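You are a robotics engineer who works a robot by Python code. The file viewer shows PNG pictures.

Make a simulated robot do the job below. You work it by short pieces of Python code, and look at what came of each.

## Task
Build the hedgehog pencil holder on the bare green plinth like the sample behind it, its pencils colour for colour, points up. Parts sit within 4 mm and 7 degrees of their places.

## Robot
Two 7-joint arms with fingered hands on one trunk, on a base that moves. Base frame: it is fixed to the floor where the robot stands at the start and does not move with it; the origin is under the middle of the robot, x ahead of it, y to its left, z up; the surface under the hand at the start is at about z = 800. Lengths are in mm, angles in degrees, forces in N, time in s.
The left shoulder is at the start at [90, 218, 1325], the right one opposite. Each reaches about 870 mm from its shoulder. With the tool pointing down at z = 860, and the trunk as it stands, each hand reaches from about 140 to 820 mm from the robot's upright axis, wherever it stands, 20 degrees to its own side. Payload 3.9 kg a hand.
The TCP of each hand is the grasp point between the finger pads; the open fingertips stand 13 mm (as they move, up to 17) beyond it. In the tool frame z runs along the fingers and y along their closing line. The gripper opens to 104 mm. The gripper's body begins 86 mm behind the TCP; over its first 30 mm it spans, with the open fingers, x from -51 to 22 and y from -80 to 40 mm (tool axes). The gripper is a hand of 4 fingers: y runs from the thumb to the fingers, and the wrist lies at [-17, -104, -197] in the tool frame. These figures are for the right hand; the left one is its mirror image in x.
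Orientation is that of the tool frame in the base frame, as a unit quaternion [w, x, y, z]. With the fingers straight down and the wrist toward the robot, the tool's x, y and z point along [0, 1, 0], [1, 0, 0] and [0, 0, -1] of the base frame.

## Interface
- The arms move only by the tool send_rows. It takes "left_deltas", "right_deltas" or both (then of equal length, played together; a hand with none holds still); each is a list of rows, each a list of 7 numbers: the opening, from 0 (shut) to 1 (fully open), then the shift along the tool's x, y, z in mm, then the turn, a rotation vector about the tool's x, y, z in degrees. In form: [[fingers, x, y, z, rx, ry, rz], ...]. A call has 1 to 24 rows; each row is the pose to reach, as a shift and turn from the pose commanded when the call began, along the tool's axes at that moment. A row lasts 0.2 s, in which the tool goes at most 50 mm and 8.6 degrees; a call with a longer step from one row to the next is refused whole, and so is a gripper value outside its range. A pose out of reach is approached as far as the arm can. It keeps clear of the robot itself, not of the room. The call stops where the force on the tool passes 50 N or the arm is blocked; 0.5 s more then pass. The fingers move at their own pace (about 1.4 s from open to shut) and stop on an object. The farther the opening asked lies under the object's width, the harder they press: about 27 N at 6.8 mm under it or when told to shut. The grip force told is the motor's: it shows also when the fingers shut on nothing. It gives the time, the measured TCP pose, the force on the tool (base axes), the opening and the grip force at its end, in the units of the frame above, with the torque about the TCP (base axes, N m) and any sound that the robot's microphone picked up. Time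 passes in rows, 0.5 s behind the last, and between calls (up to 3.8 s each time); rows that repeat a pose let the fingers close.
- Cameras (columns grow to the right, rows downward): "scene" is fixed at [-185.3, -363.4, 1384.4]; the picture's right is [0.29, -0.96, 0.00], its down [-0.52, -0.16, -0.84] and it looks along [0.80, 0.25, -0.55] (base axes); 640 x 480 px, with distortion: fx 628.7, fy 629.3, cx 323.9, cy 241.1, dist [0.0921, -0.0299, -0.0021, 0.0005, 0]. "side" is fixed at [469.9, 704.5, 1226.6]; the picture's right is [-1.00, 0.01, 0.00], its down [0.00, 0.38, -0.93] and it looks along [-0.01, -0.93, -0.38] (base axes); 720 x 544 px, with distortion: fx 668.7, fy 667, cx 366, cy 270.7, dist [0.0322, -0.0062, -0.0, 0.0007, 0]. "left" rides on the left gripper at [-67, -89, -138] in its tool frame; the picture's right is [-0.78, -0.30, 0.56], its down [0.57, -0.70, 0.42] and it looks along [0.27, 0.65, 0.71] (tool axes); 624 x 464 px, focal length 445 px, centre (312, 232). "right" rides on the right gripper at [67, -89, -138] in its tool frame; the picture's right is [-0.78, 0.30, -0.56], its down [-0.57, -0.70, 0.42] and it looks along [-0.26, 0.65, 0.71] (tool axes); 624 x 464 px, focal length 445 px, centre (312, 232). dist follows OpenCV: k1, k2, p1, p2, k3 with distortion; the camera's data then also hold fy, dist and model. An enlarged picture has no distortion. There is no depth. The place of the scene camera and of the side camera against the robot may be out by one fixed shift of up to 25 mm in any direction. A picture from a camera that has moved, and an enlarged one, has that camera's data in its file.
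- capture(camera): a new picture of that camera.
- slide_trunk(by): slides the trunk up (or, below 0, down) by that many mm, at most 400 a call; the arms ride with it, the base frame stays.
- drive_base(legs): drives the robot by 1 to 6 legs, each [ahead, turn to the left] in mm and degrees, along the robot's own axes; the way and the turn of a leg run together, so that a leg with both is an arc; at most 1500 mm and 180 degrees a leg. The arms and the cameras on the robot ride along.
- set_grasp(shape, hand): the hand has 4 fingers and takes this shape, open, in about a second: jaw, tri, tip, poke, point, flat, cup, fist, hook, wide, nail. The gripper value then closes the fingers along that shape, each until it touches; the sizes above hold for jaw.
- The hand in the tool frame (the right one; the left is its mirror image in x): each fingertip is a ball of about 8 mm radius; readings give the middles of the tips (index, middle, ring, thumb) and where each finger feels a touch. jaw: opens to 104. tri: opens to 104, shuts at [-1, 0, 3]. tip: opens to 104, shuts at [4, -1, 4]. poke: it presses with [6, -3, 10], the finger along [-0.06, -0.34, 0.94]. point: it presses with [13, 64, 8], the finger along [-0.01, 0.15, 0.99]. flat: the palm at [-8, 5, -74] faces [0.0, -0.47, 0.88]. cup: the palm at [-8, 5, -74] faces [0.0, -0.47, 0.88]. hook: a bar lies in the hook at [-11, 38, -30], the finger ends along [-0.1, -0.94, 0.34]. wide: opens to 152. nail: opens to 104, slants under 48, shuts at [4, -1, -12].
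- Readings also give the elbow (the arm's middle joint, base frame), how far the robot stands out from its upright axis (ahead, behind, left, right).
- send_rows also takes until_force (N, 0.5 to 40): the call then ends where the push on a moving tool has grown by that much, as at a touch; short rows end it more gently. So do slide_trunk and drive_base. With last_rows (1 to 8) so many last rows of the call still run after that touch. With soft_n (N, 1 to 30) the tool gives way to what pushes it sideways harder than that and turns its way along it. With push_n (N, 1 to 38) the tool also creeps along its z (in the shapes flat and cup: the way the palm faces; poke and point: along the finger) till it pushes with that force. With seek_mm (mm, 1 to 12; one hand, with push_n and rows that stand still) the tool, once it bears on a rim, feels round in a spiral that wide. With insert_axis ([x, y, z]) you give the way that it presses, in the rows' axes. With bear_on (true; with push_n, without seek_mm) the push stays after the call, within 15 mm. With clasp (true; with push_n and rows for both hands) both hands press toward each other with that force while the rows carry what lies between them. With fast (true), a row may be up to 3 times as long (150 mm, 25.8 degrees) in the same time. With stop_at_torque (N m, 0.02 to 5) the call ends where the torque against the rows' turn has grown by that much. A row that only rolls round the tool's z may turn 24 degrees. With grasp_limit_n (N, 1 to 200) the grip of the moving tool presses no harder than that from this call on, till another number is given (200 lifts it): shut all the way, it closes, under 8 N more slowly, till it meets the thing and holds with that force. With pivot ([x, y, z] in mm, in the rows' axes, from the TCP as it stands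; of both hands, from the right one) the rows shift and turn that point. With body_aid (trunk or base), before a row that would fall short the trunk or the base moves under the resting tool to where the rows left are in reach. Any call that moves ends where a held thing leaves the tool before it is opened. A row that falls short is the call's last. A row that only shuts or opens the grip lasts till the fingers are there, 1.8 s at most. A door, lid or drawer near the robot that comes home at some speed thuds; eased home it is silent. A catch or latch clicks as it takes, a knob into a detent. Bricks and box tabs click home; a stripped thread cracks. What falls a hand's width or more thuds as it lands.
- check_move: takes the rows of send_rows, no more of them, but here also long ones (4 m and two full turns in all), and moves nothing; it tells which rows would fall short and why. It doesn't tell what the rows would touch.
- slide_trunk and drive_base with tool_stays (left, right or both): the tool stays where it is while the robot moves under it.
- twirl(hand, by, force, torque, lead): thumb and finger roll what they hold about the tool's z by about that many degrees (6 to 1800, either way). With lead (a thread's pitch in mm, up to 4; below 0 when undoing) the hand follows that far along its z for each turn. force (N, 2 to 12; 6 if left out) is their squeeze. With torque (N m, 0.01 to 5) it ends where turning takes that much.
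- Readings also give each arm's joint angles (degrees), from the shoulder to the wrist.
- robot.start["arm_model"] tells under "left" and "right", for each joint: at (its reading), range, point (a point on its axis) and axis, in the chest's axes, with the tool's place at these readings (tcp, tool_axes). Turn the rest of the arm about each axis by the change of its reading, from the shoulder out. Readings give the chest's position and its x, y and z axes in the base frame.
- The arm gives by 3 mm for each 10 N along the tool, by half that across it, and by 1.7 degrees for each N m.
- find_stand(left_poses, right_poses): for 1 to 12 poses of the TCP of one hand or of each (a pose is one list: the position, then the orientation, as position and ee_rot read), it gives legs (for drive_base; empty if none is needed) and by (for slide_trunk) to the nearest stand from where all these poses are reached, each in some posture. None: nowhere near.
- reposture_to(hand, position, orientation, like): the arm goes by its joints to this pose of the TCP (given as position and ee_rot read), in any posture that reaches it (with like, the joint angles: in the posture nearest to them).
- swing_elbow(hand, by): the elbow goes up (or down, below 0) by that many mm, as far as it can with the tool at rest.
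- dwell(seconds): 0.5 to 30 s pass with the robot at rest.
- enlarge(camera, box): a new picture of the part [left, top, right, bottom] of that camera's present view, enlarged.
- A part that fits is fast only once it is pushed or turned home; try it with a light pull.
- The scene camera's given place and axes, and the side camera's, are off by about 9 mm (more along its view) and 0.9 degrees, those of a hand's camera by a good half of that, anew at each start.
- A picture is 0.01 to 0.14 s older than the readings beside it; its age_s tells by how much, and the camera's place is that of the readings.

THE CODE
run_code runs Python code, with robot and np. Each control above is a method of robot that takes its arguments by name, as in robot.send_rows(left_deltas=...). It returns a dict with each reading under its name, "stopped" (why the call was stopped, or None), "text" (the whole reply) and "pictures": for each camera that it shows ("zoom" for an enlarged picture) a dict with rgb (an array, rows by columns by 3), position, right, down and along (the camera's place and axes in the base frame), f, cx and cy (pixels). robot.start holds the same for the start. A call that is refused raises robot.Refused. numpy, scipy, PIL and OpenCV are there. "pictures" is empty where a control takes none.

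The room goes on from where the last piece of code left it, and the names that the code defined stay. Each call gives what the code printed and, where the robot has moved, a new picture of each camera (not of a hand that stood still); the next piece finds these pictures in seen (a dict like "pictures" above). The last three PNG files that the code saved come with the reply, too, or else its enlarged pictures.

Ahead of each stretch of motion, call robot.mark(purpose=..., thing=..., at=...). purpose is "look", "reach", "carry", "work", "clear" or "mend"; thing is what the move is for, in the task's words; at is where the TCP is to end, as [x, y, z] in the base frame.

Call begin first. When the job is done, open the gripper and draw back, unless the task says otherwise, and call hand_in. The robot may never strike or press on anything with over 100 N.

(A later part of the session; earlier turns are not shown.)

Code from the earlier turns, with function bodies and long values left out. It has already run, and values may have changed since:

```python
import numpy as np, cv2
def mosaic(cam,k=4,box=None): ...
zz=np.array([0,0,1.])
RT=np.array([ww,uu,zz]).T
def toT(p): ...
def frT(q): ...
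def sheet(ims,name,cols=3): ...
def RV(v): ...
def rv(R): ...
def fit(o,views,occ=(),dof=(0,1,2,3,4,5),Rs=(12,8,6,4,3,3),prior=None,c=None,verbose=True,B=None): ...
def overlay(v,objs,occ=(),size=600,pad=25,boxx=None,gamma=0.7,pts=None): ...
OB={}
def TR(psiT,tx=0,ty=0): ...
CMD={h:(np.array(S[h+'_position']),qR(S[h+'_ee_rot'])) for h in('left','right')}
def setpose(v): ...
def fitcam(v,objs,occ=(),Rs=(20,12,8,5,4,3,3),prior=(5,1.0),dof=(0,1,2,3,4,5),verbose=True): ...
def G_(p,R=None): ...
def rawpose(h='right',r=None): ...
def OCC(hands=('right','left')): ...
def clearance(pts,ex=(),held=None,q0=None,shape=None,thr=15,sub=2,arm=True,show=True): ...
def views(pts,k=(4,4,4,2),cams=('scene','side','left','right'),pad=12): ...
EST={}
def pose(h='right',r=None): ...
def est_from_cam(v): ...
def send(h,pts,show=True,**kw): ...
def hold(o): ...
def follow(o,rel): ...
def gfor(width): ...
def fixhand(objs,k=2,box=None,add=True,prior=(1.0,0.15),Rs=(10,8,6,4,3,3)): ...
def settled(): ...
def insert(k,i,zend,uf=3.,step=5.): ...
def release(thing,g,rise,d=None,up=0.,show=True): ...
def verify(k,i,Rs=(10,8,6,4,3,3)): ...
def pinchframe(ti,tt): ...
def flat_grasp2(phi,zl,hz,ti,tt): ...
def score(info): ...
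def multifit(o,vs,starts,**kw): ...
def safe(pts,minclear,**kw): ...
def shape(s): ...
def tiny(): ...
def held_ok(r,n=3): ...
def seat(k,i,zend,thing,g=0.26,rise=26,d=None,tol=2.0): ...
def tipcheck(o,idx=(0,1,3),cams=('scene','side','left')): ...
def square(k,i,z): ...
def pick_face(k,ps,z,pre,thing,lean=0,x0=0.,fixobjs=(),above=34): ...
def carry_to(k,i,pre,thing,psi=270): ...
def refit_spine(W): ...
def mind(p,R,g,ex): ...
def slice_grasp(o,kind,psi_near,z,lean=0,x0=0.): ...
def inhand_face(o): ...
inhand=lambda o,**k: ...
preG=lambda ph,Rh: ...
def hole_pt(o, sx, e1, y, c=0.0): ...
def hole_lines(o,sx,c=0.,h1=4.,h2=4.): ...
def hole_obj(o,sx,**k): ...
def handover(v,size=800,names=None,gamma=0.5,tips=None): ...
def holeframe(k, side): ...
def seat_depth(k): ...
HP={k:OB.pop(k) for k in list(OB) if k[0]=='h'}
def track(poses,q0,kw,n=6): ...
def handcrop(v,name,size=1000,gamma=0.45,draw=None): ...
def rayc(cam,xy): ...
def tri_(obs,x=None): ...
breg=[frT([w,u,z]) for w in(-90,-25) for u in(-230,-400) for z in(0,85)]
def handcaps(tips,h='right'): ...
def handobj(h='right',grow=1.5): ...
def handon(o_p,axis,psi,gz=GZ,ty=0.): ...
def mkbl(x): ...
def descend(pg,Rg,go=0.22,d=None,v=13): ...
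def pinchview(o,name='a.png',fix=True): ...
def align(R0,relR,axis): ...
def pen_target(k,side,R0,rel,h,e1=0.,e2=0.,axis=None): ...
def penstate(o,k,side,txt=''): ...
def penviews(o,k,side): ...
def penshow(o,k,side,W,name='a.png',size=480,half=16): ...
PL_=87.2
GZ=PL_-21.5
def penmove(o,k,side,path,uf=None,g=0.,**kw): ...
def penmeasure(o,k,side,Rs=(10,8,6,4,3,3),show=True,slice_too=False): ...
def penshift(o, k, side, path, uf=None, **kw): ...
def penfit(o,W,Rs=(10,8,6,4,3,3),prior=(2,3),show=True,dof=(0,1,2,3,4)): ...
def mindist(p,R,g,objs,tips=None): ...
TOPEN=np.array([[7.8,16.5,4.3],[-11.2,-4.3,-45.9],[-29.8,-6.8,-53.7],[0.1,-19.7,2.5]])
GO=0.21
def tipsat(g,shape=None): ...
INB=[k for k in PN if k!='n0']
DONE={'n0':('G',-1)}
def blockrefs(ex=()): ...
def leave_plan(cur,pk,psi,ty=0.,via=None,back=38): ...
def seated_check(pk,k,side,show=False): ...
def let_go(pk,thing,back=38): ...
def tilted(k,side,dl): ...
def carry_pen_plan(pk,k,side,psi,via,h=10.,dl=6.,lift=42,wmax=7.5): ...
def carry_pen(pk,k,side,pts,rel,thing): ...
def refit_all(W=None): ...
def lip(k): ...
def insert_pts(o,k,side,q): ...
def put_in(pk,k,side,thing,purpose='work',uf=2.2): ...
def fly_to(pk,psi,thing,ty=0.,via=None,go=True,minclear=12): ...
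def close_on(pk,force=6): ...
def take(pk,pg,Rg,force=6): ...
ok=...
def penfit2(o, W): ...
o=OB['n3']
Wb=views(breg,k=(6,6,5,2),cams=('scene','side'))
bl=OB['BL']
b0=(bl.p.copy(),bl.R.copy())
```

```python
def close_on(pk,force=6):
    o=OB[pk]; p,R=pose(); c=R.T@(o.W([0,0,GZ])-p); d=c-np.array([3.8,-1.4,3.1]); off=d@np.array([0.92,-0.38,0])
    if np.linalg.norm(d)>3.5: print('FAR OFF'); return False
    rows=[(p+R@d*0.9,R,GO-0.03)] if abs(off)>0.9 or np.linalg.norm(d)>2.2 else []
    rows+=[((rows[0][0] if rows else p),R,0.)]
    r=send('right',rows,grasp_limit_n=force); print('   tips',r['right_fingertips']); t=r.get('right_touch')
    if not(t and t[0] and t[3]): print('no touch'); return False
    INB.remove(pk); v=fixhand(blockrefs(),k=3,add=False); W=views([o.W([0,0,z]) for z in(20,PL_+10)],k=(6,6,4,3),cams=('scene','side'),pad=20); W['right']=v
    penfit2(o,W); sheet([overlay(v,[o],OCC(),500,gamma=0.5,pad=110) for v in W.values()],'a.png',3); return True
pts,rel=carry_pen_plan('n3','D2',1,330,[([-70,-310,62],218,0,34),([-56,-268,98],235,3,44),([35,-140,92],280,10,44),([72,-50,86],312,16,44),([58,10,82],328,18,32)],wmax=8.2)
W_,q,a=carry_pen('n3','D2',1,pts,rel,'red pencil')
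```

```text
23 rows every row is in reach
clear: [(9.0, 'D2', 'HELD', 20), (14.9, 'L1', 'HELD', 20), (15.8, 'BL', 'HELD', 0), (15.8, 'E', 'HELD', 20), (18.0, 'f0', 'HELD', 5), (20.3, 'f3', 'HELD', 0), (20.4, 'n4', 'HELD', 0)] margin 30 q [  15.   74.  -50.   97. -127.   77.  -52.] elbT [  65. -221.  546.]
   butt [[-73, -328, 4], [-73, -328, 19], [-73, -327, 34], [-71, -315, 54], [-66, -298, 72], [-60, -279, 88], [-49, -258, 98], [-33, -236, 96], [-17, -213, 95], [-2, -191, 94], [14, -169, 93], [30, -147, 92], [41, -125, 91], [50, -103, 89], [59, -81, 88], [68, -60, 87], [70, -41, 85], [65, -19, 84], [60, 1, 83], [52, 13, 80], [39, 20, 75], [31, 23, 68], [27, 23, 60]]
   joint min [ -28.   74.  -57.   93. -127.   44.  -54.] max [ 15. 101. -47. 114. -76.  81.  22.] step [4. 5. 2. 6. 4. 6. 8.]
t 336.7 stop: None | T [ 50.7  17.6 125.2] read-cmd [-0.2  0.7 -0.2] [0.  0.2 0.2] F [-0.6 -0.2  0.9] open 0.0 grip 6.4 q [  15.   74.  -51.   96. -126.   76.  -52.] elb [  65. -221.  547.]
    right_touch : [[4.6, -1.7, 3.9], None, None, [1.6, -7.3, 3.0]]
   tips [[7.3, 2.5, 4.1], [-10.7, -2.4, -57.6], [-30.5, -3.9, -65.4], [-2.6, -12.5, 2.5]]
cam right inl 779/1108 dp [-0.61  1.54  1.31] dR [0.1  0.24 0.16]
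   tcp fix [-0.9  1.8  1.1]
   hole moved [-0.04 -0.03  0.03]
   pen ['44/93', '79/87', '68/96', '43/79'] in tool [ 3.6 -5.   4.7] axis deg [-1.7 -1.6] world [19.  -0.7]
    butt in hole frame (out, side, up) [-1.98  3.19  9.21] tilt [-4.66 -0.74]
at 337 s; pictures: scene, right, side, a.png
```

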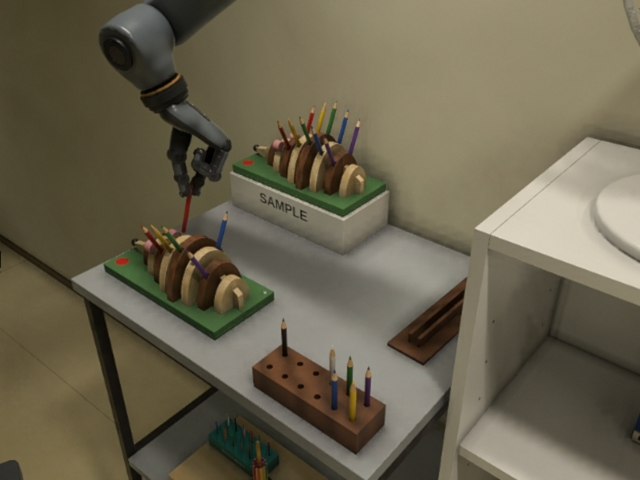

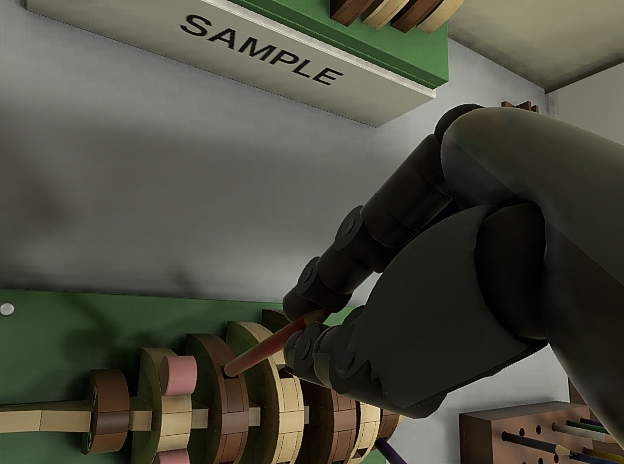

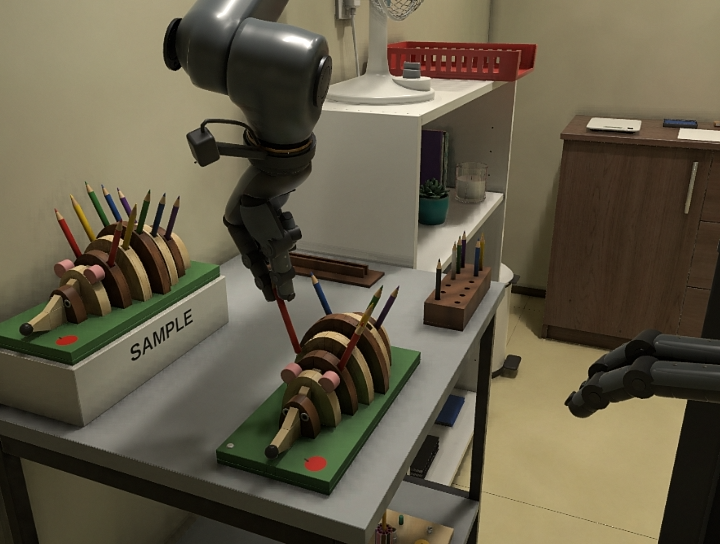

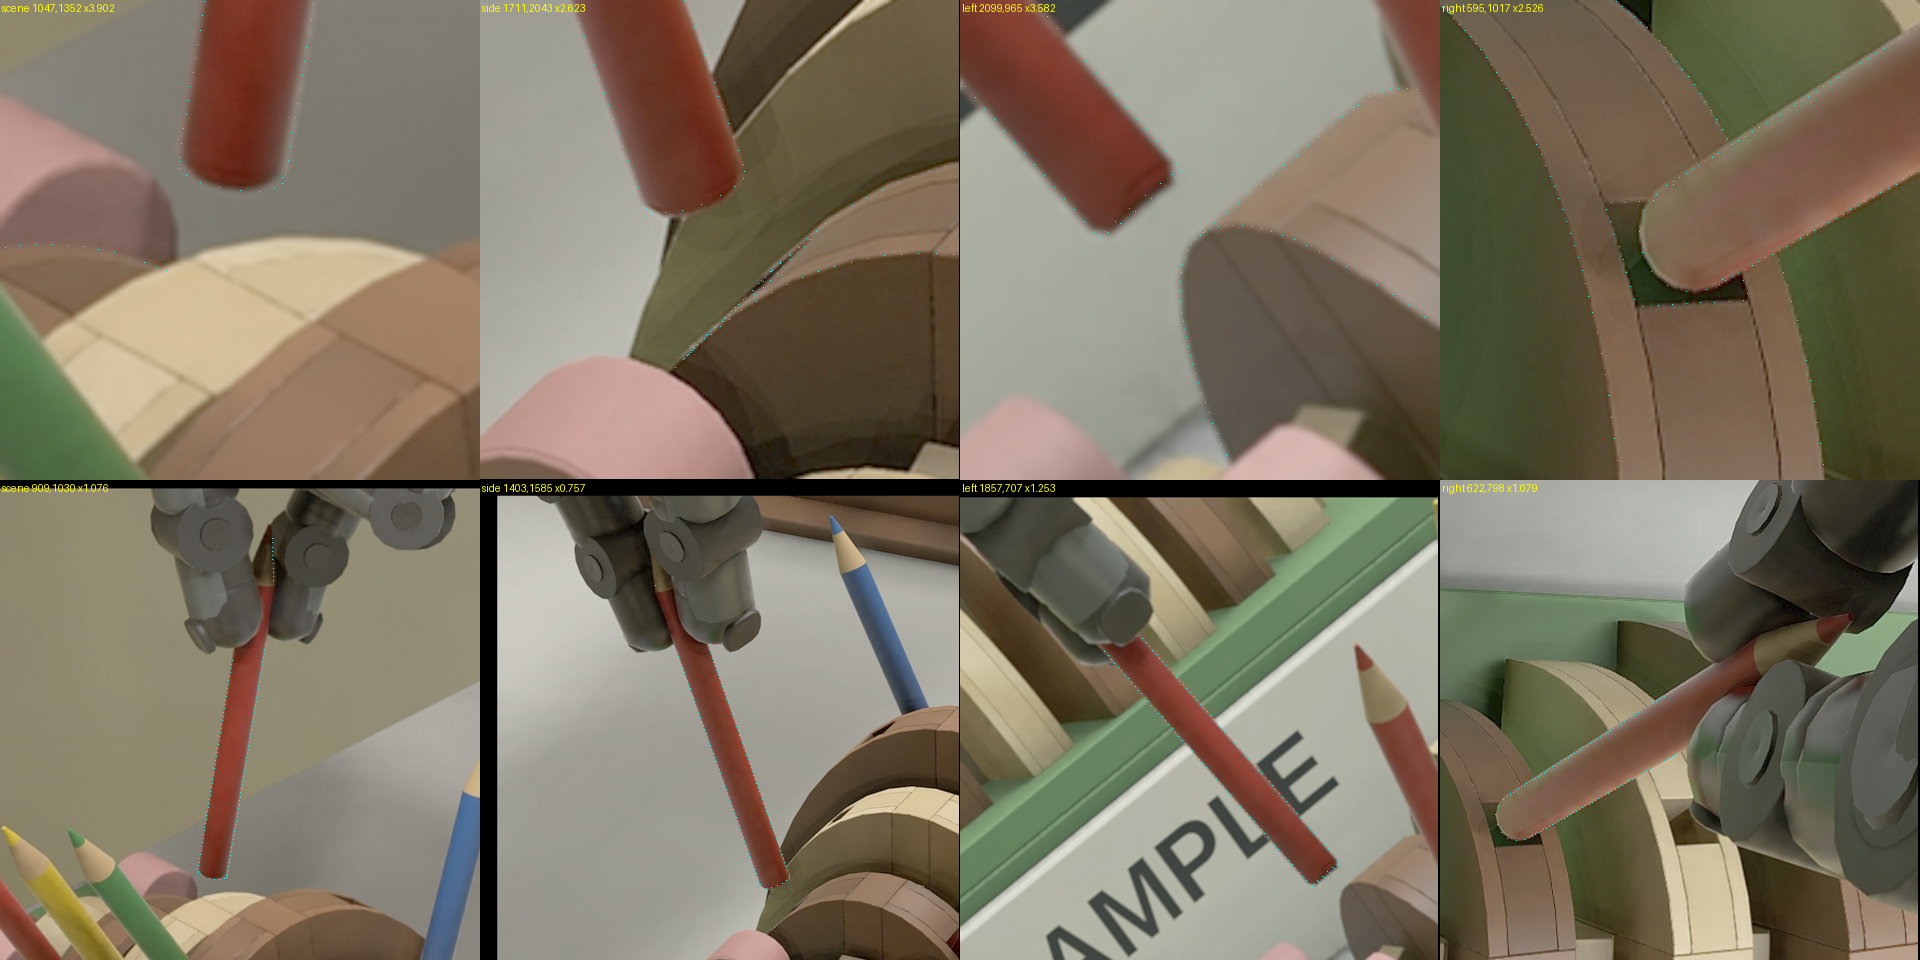

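```python
o=OB['n3']; o.p=o.p+o.R[:,2]*1.2
r,W_,q,a=put_in('n3','D2',1,'red pencil')
```

```text
clear: [] 
t 340.0 stop: None | T [42.8 16.9 91.7] read-cmd [ 0.9 -1.3 -0.2] [-0.  -0.1 -0.2] F [1.  0.1 0.1] open 0.0 grip 5.9 q [  15.   70.  -52.   89. -124.   73.  -58.] elb [  57. -216.  526.]
    right_touch : [[4.8, -0.7, 4.0], None, None, [1.1, -8.1, 2.8]]
   expected butt in hole frame (out, side, up) [  0.08  -0.11 -24.22] tilt [-0.01 -0.  ]
cam right inl 674/1017 dp [-0.21 -0.19  0.64] dR [ 0.03 -0.06 -0.26]
   tcp fix [-0.5 -0.1  0.6]
   hole moved [-0.    0.02  0.03]
   pen ['45/47', '42/42', '30/39', '25/33'] in tool [ 3.8 -4.6  3.4] axis deg [-2.  -2.2] world [23.9 -0.1]
    butt in hole frame (out, side, up) [ -0.8    0.07 -23.85] tilt [ 0.6  -0.26]
at 340 s; pictures: scene, right, side, a.png
```

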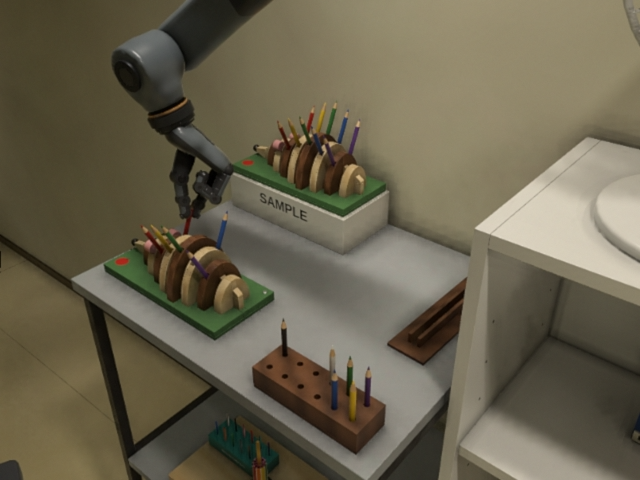

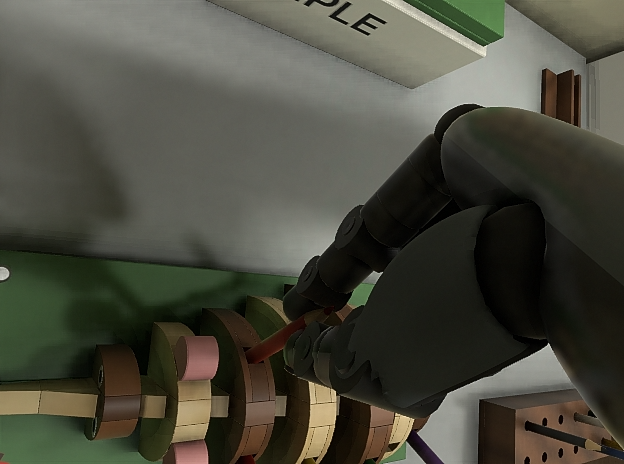

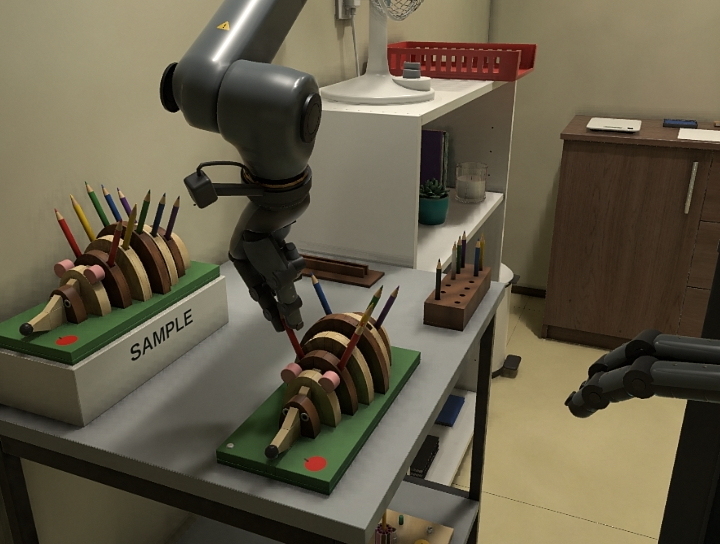

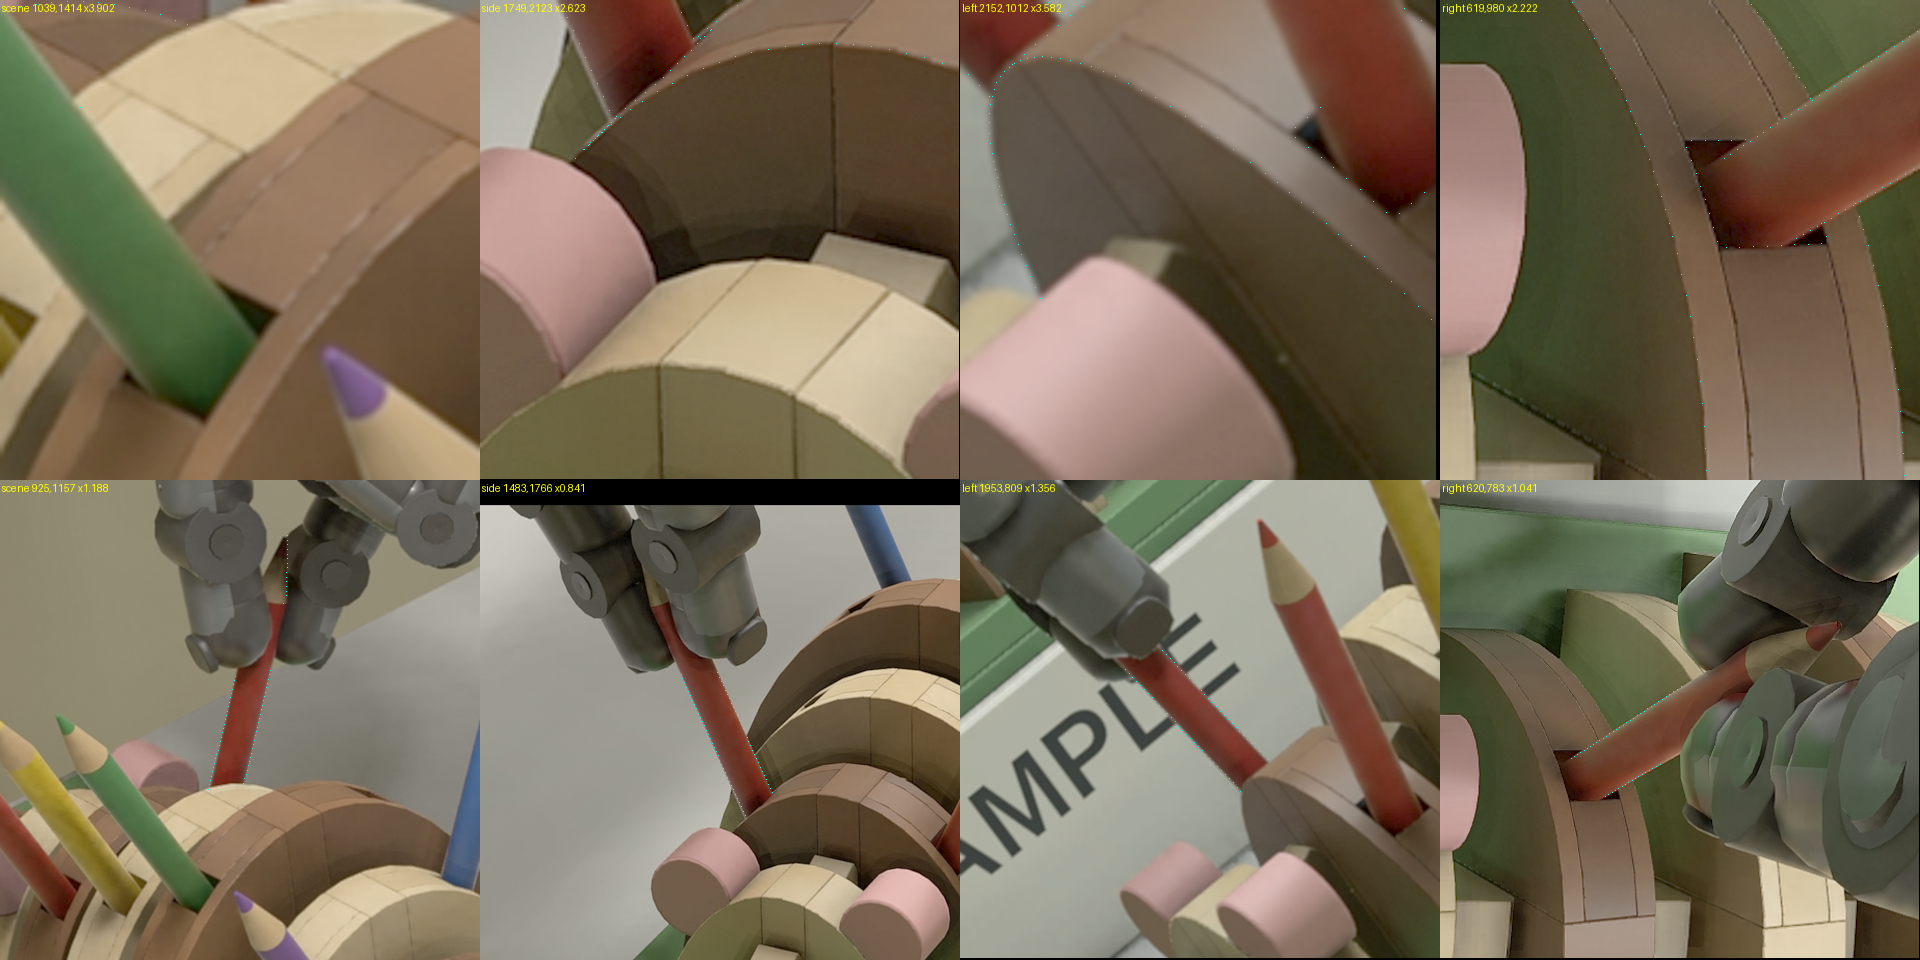

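```python
DONE['n3']=('D2',1); ok=False
if let_go('n3','red pencil',back=44):
    others={n:OB[n] for n in INB if n!='f5'}; placed={n:OB[n] for n in DONE}; h=HP['hD1f']
    for ty in(0,5,8,10):
        print(ty,[(ps,mindist(*handon(OB['f5'].p,zz,ps,GZ,ty),0.22,others,TOPEN)) for ps in(206,210,214)],[(ps,mindist(*handon(h.p,h.R[:,2],ps,GZ,ty),0.22,placed,TOPEN)[0]) for ps in(320,330,340,350)])
    via=lambda p,R,pg,Rg:[(frT([58,-8,156]),TR(312,-12,0),GO,34),(frT([42,-75,160]),TR(285,-4,0),GO)]
    fly_to('f5',210,'purple pencil',ty=8,via=via,go=False); pg,Rg=handon(OB['f5'].p,zz,210,GZ,8); clearance([(pg+zz*40,Rg,GO),(pg,Rg,GO)],thr=45,q0=[-20,88,-60,92,-72,45,5])
```

```text
t 342.2 stop: None | T [ 60.3  17.  132.2] read-cmd [ 0.9  0.1 -2.4] [-0.1 -0.   0.1] F [0.6 0.4 0.8] open 23.4 grip 0.0 q [  15.   76.  -50.   93. -119.   74.  -60.] elb [  69. -225.  553.]
   n3 ['56/88', '84/93', '54/89'] depth wanted 24.0: butt in hole frame (out, side, up) [  0.39   0.08 -24.24] tilt [0.38 0.42]
0 [(206, (5.0, 'n5', 'ihub2')), (210, (5.8, 'n5', 'm1')), (214, (5.6, 'n5', 'm1'))] [(320, 5.5), (330, 9.0), (340, 12.5), (350, 15.7)]
5 [(206, (5.9, 'n5', 'ihub2')), (210, (7.4, 'n5', 'm0')), (214, (6.6, 'f4', 't2'))] [(320, 4.5), (330, 8.1), (340, 11.5), (350, 14.8)]
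8 [(206, (6.5, 'n5', 'ihub2')), (210, (7.9, 'n5', 'i2')), (214, (6.6, 'f4', 't2'))] [(320, 3.9), (330, 7.4), (340, 10.9), (350, 14.3)]
10 [(206, (6.6, 'n5', 'i2')), (210, (7.9, 'f4', 't2')), (214, (6.6, 'f4', 't2'))] [(320, 3.4), (330, 7.0), (340, 10.5), (350, 14.0)]
22 rows every row is in reach
clear: [(17.2, 'f5', 't2', 21), (17.6, 'f4', 't2', 21), (19.1, 'n5', 'i2', 21), (20.8, 'n3', 't2', 0)] margin 8 q [-48.  84. -36.  86. -62.  55.  -9.] elbT [  12. -376.  618.]
NOT FLOWN
clear: [(6.8, 'f5', 'i2', 1), (7.9, 'n5', 'i2', 1), (8.0, 'f4', 't2', 1), (14.5, 'n4', 'r1', 1), (22.8, 'f3', 'rhub2', 1), (25.9, 'shelf', 'cam', 0), (30.3, 'BL', 't2', 1)] margin 33 q [-28.  82. -60.  79. -54.  50. -13.] elbT [  25. -350.  584.]
at 342 s; pictures: scene, right, side, b.png
```

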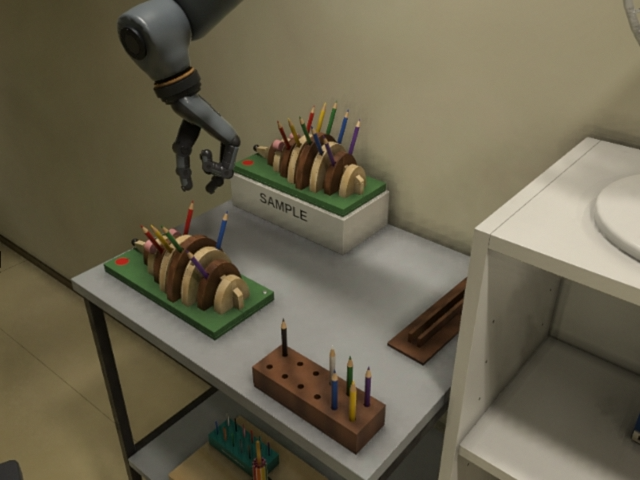

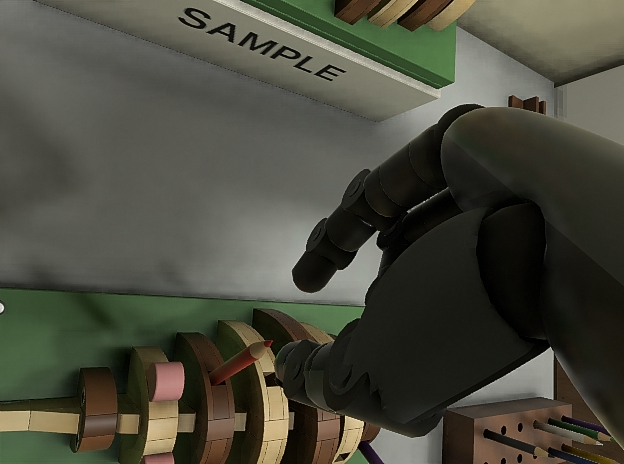

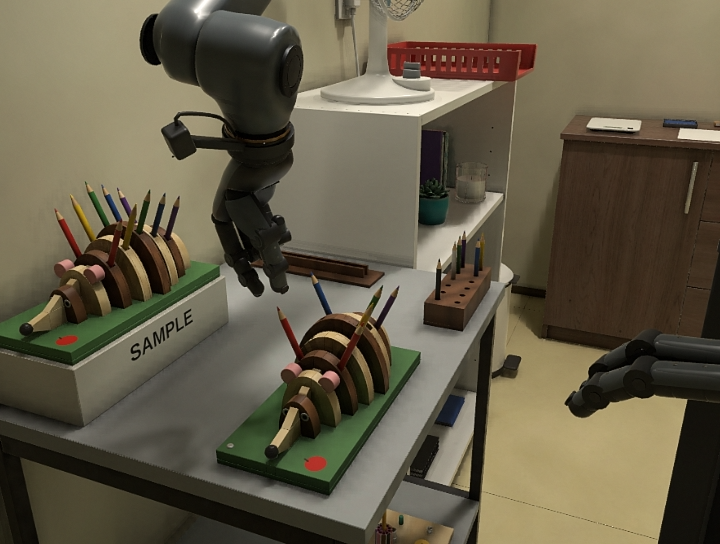

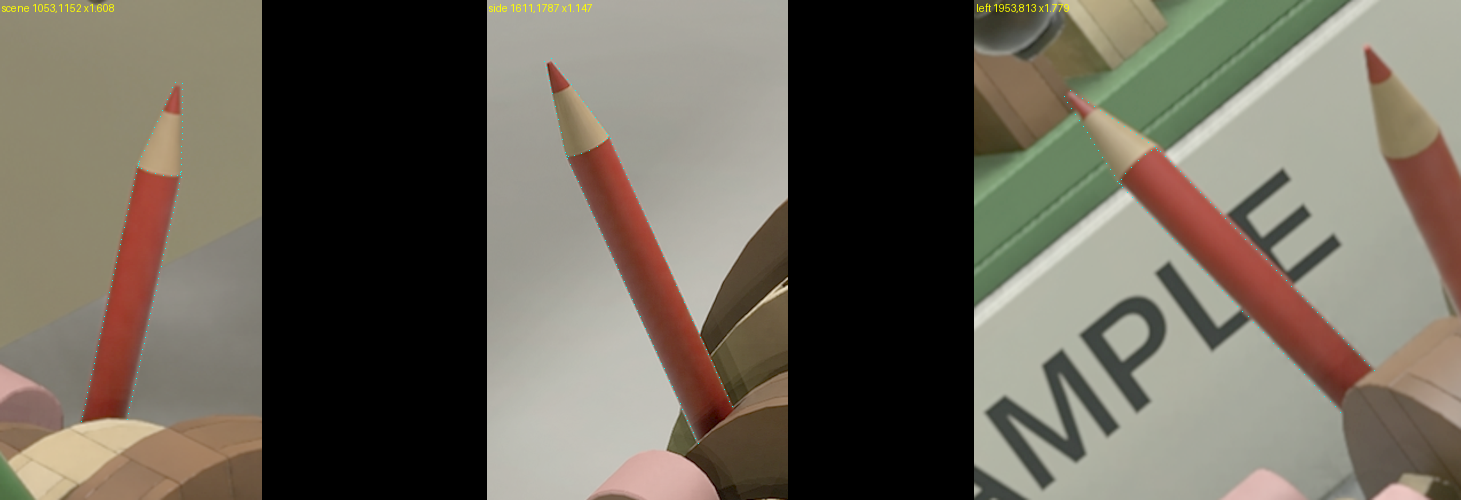

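```python
G_next=fly_to('f5',211,'purple pencil',ty=5,via=via)
ok=G_next is not None and take('f5',*G_next)
if ok: pts,rel=carry_pen_plan('f5','D1',1,342,[([-30,-374,58],214,0,30),([-4,-335,80],232,3,44),([22,-200,84],288,12,44),([42,-104,80],338,18,36)],wmax=8.2)
```

```text
22 rows every row is in reach
clear: [(17.3, 'f5', 't2', 21), (17.5, 'f4', 't2', 21), (19.2, 'n5', 'i2', 21), (20.8, 'n3', 't2', 0)] margin 8 q [-47.  85. -37.  88. -66.  53.  -4.] elbT [  15. -373.  620.]
t 347.1 stop: None | T [ -46.5 -377.7  100.6] read-cmd [ 0.1 -0.7 -2.4] [ 0.1 -0.1  0.2] F [-0.1  1.  -0.5] open 23.4 grip 0.0 q [-37.  90. -52.  89. -58.  48.  -7.] elb [  30. -352.  624.]
cam right inl 368/471 dp [ 1.35 -1.39 -0.12] dR [ 0.16 -0.15  0.03]
   tcp fix [ 1.65 -1.12 -0.41]
   tips [[8.0, 18.5, 4.1], [-11.7, -3.2, -45.8], [-29.6, -6.7, -54.0], [0.9, -19.4, 2.9]] to go [ -1.7   1.4 -38.7]
clear: [(6.8, 'f5', 'i2', 1), (7.7, 'f4', 't2', 1), (7.7, 'n5', 'm0', 1)] 
t 349.0 stop: None | T [ -46.6 -377.5   61.5] read-cmd [-0.1 -0.2  0.4] [-0.1  0.2  0.2] F [ 0.5 -0.4  0. ] open 23.4 grip 0.1 q [-32.  81. -54.  80. -62.  51.  -6.] elb [  19. -355.  581.]
cam right inl 275/378 dp [0.57 0.5  0.69] dR [-0.24  0.06  0.03]
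   tcp fix [ 0.43 -0.08  0.78]
   pencil in tool [ 3.6 -0.8  4. ]
t 350.7 stop: None | T [ -46.1 -377.6   62.3] read-cmd [-0.5 -0.  -0.3] [0.1 0.1 0.1] F [0.1 0.1 0. ] open 4.0 grip 5.8 q [-32.  81. -54.  80. -62.  51.  -6.] elb [  19. -355.  581.]
    right_touch : [[5.7, 3.4, 3.8], None, None, [1.5, -3.8, 2.4]]
   tips [[6.9, 7.9, 4.0], [-11.3, -3.1, -51.3], [-30.0, -7.0, -59.0], [-1.0, -10.3, 1.5]]
cam right inl 224/292 dp [ 0.37 -0.15 -0.29] dR [-0.02 -0.05  0.  ]
   tcp fix [ 0.48 -0.19 -0.41]
   pen ['22/25', '46/54', '38/46'] in tool [3.2 0.4 3.7] axis deg [ 2.7 -6.9] world [-0.5 -0.5]
25 rows every row is in reach
clear: [(8.7, 'D1', 'HELD', 22), (13.7, 'n2', 'i2', 22), (14.7, 'L2', 'HELD', 22), (15.2, 'f4', 'HELD', 2), (16.8, 'BL', 'HELD', 0)] margin 26 q [   2.   85.  -49.  111. -138.   69.  -53.] elbT [  64. -269.  592.]
   butt [[-44, -380, 4], [-44, -380, 20], [-43, -380, 35], [-32, -375, 54], [-21, -361, 65], [-10, -344, 75], [-2, -326, 80], [2, -306, 81], [5, -287, 81], [9, -268, 82], [13, -249, 82], [16, -230, 83], [20, -212, 84], [23, -196, 84], [26, -183, 83], [28, -170, 83], [31, -158, 82], [33, -145, 82], [36, -133, 81], [39, -120, 81], [41, -110, 80], [40, -99, 79], [36, -85, 75], [31, -77, 68], [27, -77, 60]]
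   joint min [ -38.   83.  -53.   83. -138.   48.  -53.] max [  2.  98. -47. 113. -58.  81.  -6.] step [4. 4. 1. 3. 7. 4. 4.]
at 351 s; pictures: scene, right, side, c.png, a.png
```

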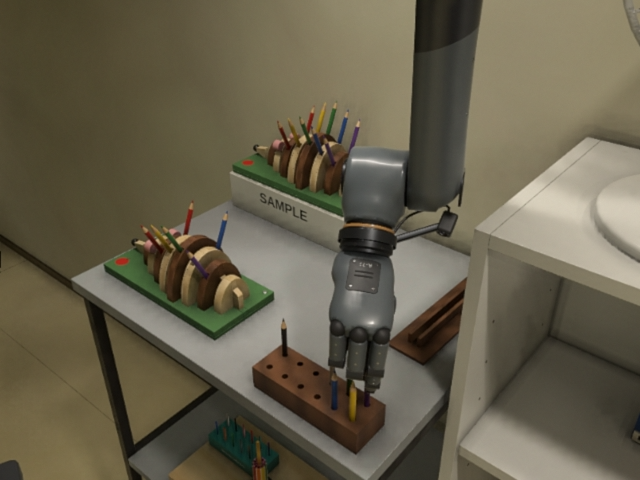

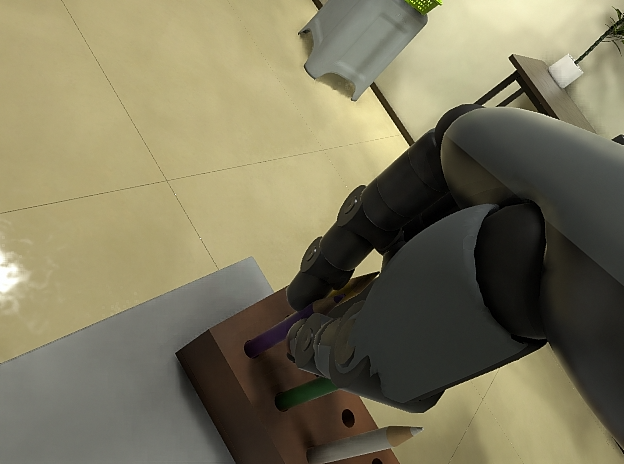

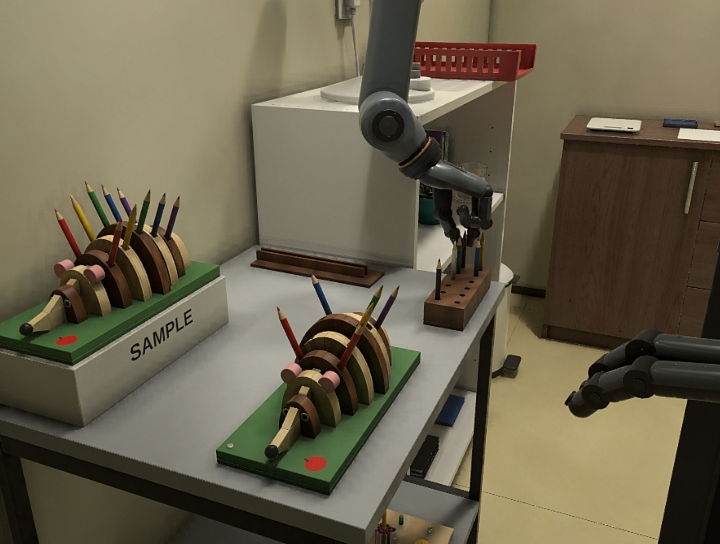

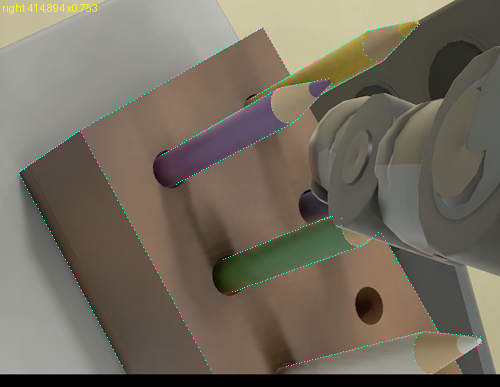

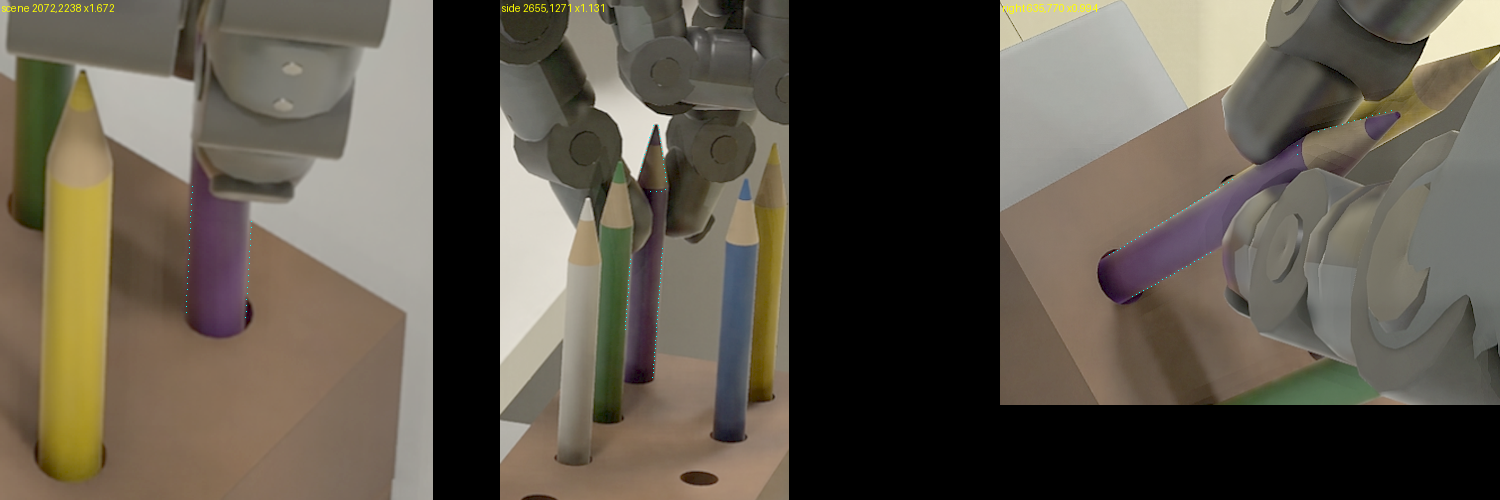

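```python
pts,rel=carry_pen_plan('f5','D1',1,340,[([-29,-374,58],216,0,30),([-2,-335,80],234,3,44),([22,-200,84],288,12,44),([42,-104,80],336,18,36)],wmax=8.4)
if len(pts)<=24: W_,q,a=carry_pen('f5','D1',1,pts,rel,'purple pencil')
```

```text
24 rows every row is in reach
clear: [(8.7, 'D1', 'HELD', 21), (13.9, 'n2', 'i2', 21), (14.7, 'L2', 'HELD', 21), (16.1, 'f4', 'HELD', 2), (17.0, 'BL', 'HELD', 0)] margin 27 q [   2.   85.  -49.  110. -137.   71.  -52.] elbT [  64. -268.  590.]
   butt [[-44, -380, 4], [-44, -380, 20], [-42, -380, 35], [-31, -375, 55], [-20, -361, 65], [-8, -344, 75], [0, -324, 80], [4, -304, 81], [7, -283, 81], [11, -263, 82], [14, -243, 83], [18, -223, 83], [21, -204, 84], [24, -189, 83], [27, -176, 83], [30, -162, 82], [33, -148, 82], [36, -135, 81], [38, -122, 81], [41, -110, 80], [40, -100, 79], [36, -85, 75], [31, -77, 68], [27, -77, 60]]
   joint min [ -37.   83.  -53.   83. -137.   48.  -53.] max [  2.  98. -48. 112. -59.  81.  -6.] step [4. 4. 1. 3. 7. 4. 4.]
t 355.9 stop: None | T [ 47.7 -80.2 126.5] read-cmd [ 1.  -0.4 -0.7] [ 0.1 -0.  -0.1] F [ 0.5  0.1 -0.2] open 5.0 grip 6.1 q [   2.   85.  -50.  110. -137.   70.  -52.] elb [  64. -270.  588.]
    right_touch : [[5.8, 2.0, 3.3], None, None, [2.9, -4.2, 3.1]]
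   tips [[7.6, 7.2, 4.1], [-10.5, -2.0, -56.1], [-30.0, -4.5, -64.7], [1.1, -10.3, 2.8]]
cam right inl 249/821 dp [-1.9  -4.5  -3.94] dR [ 0.73 -0.36 -0.05]
   tcp fix [-1.1 -2.8 -5. ]
   hole moved [ 0.07 -0.2  -0.11]
   pen ['66/92', '71/91', '47/60', '15/103'] in tool [ 6.4 -3.7  2.7] axis deg [ 3.1 -6.7] world [17.1 -1. ]
    butt in hole frame (out, side, up) [0.22 2.85 5.24] tilt [-6.84 -0.96]
at 356 s; pictures: scene, right, side, a.png
```

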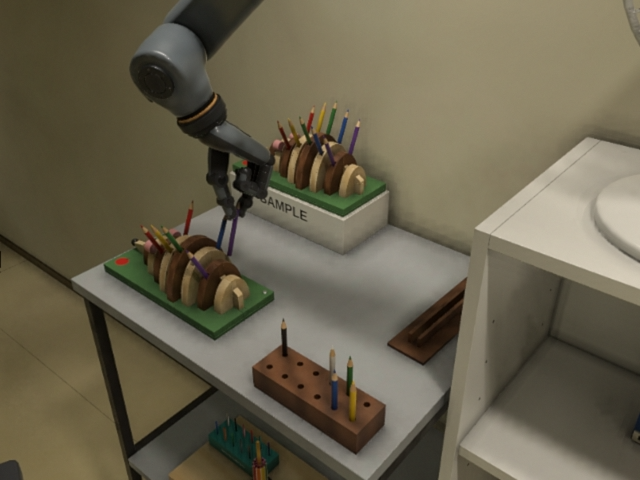

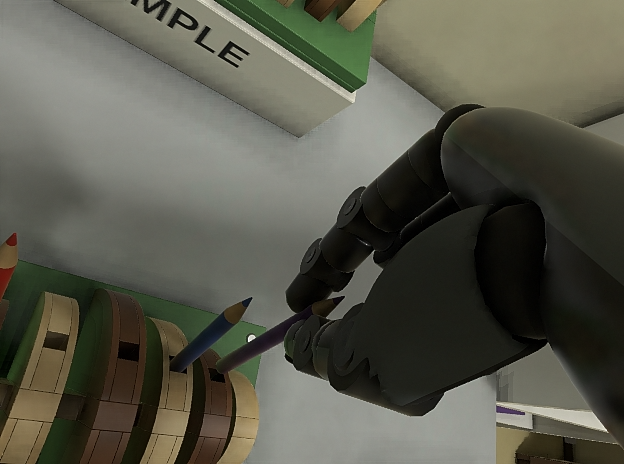

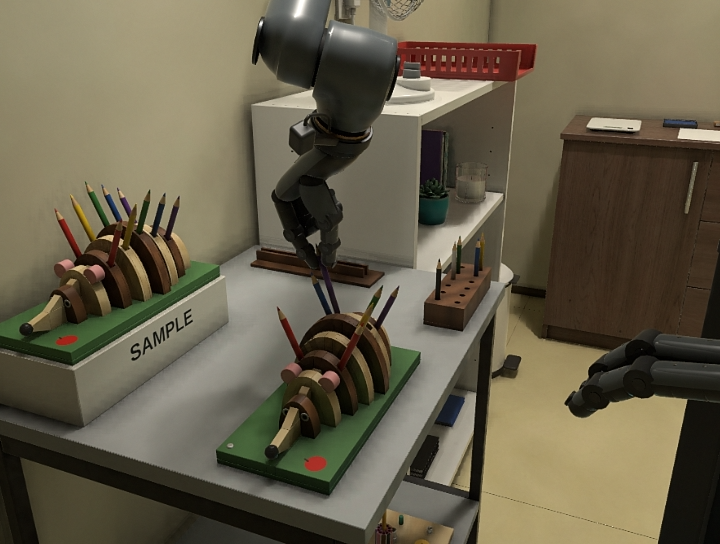

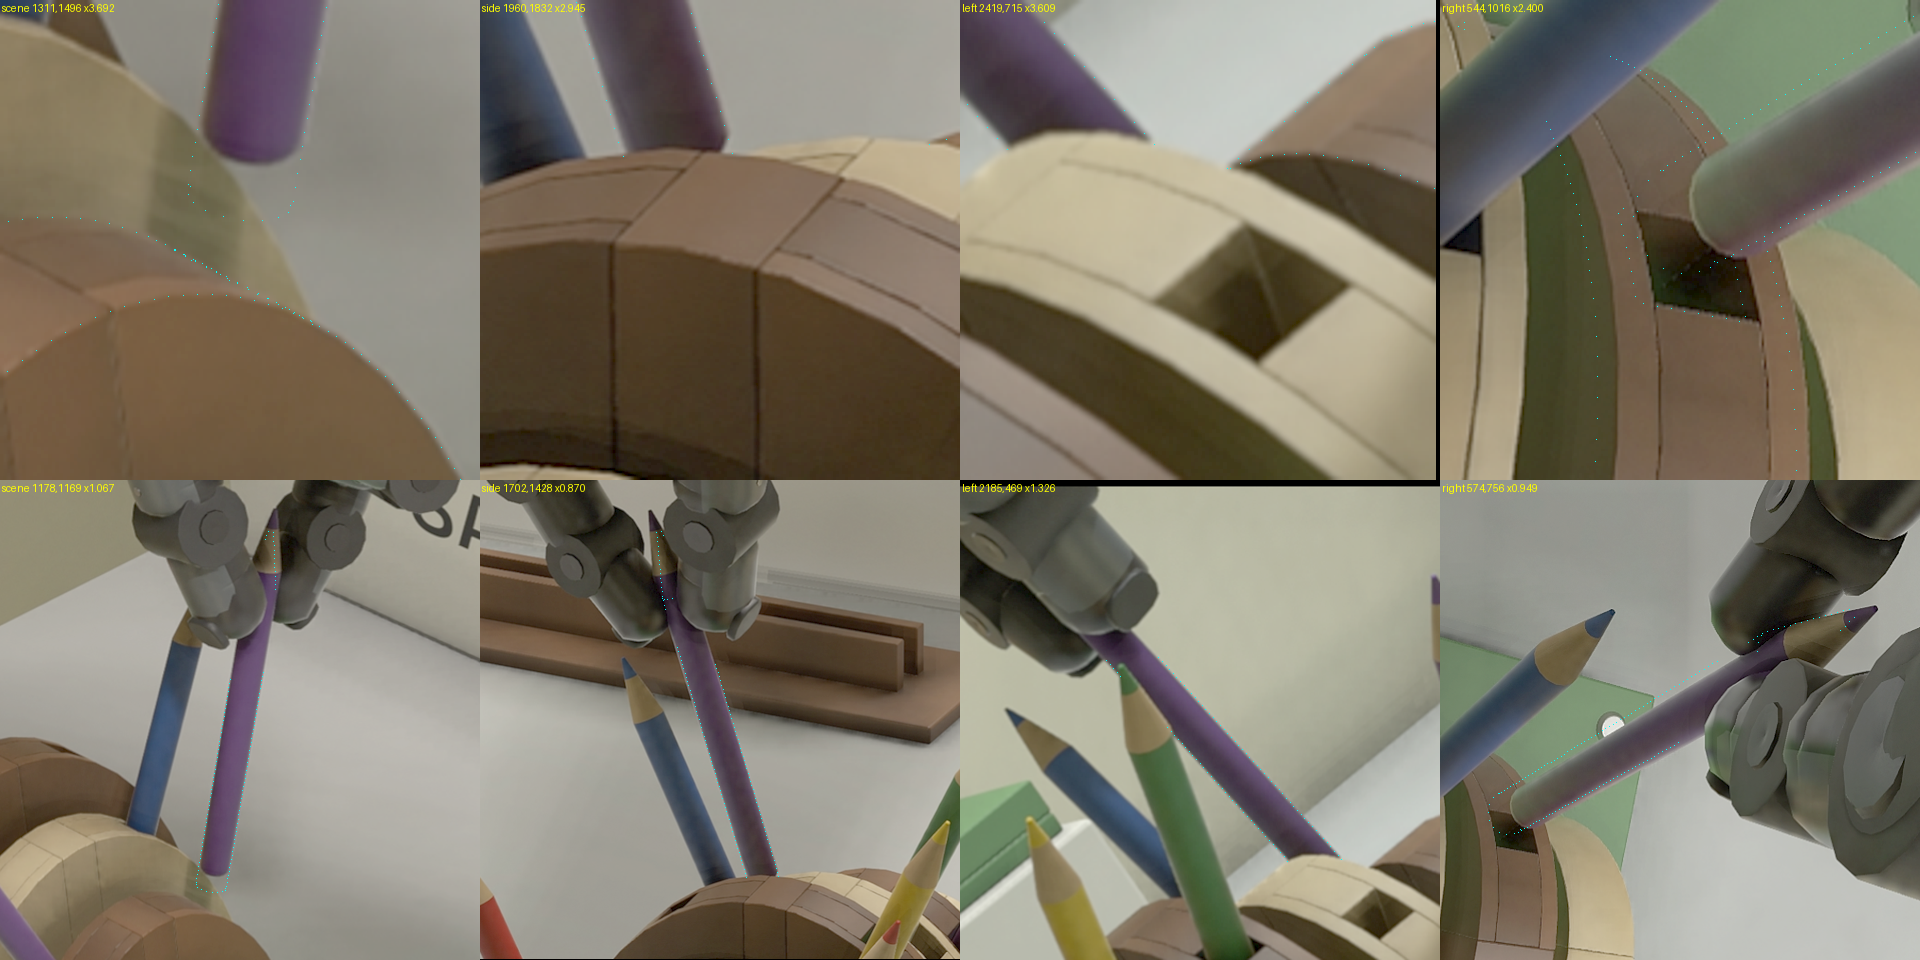

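```python
def refs(): return settled()+[OB[k] for k in DONE]
def fitcam_multi(v,objs,occ):
    p0,R0=v['p'].copy(),v['R'].copy(); best=None
    for d in[(0,0,0),(0,2.5,1),(-2,1.5,1),(2,1.5,0),(0,-2,0)]:
        v['p']=p0+RT@np.array(d,float); v['R']=R0.copy(); fitcam(v,objs,occ,Rs=(14,10,8,6,4,3,3),prior=(1.5,0.15),verbose=False); n=len(v['obs'][3])
        if best is None or n>best[0]: best=(n,v['p'].copy(),v['R'].copy())
        if n>600: break
    v['p'],v['R']=best[1:]; fitcam(v,objs,occ,Rs=(4,3,3),prior=(1,0.15))
def penmeasure(o,k,side,Rs=(10,8,6,4,3,3),show=True,slice_too=False):
    rel=hold(o); W=penviews(o,k,side); occ=OCC(); p0=pose()[0]
    fitcam(W['left'],settled(),occ,Rs=(4,3,3),prior=(0.2,0.03),verbose=False)
    fitcam_multi(W['right'],refs(),occ); est_from_cam(W['right']); CMD['right']=pose(); follow(o,rel); print('   tcp fix',((pose()[0]-p0)@RT).round(1))
    if slice_too:
        s=OB[k]; m0=holeframe(k,side)[0]; fit(s,W.values(),occ,Rs=(4,3,3),prior=(0.5,0.5),verbose=False); print('   hole moved',((holeframe(k,side)[0]-m0)@RT).round(2))
    penfit(o,W,Rs=Rs); q,a=penstate(o,k,side)
    if show: penshow(o,k,side,W)
    return W,q,a
o=OB['f5']; EST['right']=G_(*rawpose()); CMD['right']=pose(); follow(o,rel)
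W_,q,a=penmeasure(o,'D1',1,Rs=(24,18,14,10,8,6,4,3,3),slice_too=True)
```

```text
cam right inl 672/1020 dp [ 0.   -0.01  0.01] dR [0. 0. 0.]
   tcp fix [-1.5  1.7  1. ]
   hole moved [-0.08  0.02  0.05]
   pen ['100/107', '64/93', '64/68', '46/88'] in tool [ 3.1 -0.6  2.9] axis deg [ 3.1 -6.7] world [17.6 -0.7]
    butt in hole frame (out, side, up) [-0.52  2.71 10.78] tilt [-6.24 -0.65]
at 356 s; pictures: a.png
```

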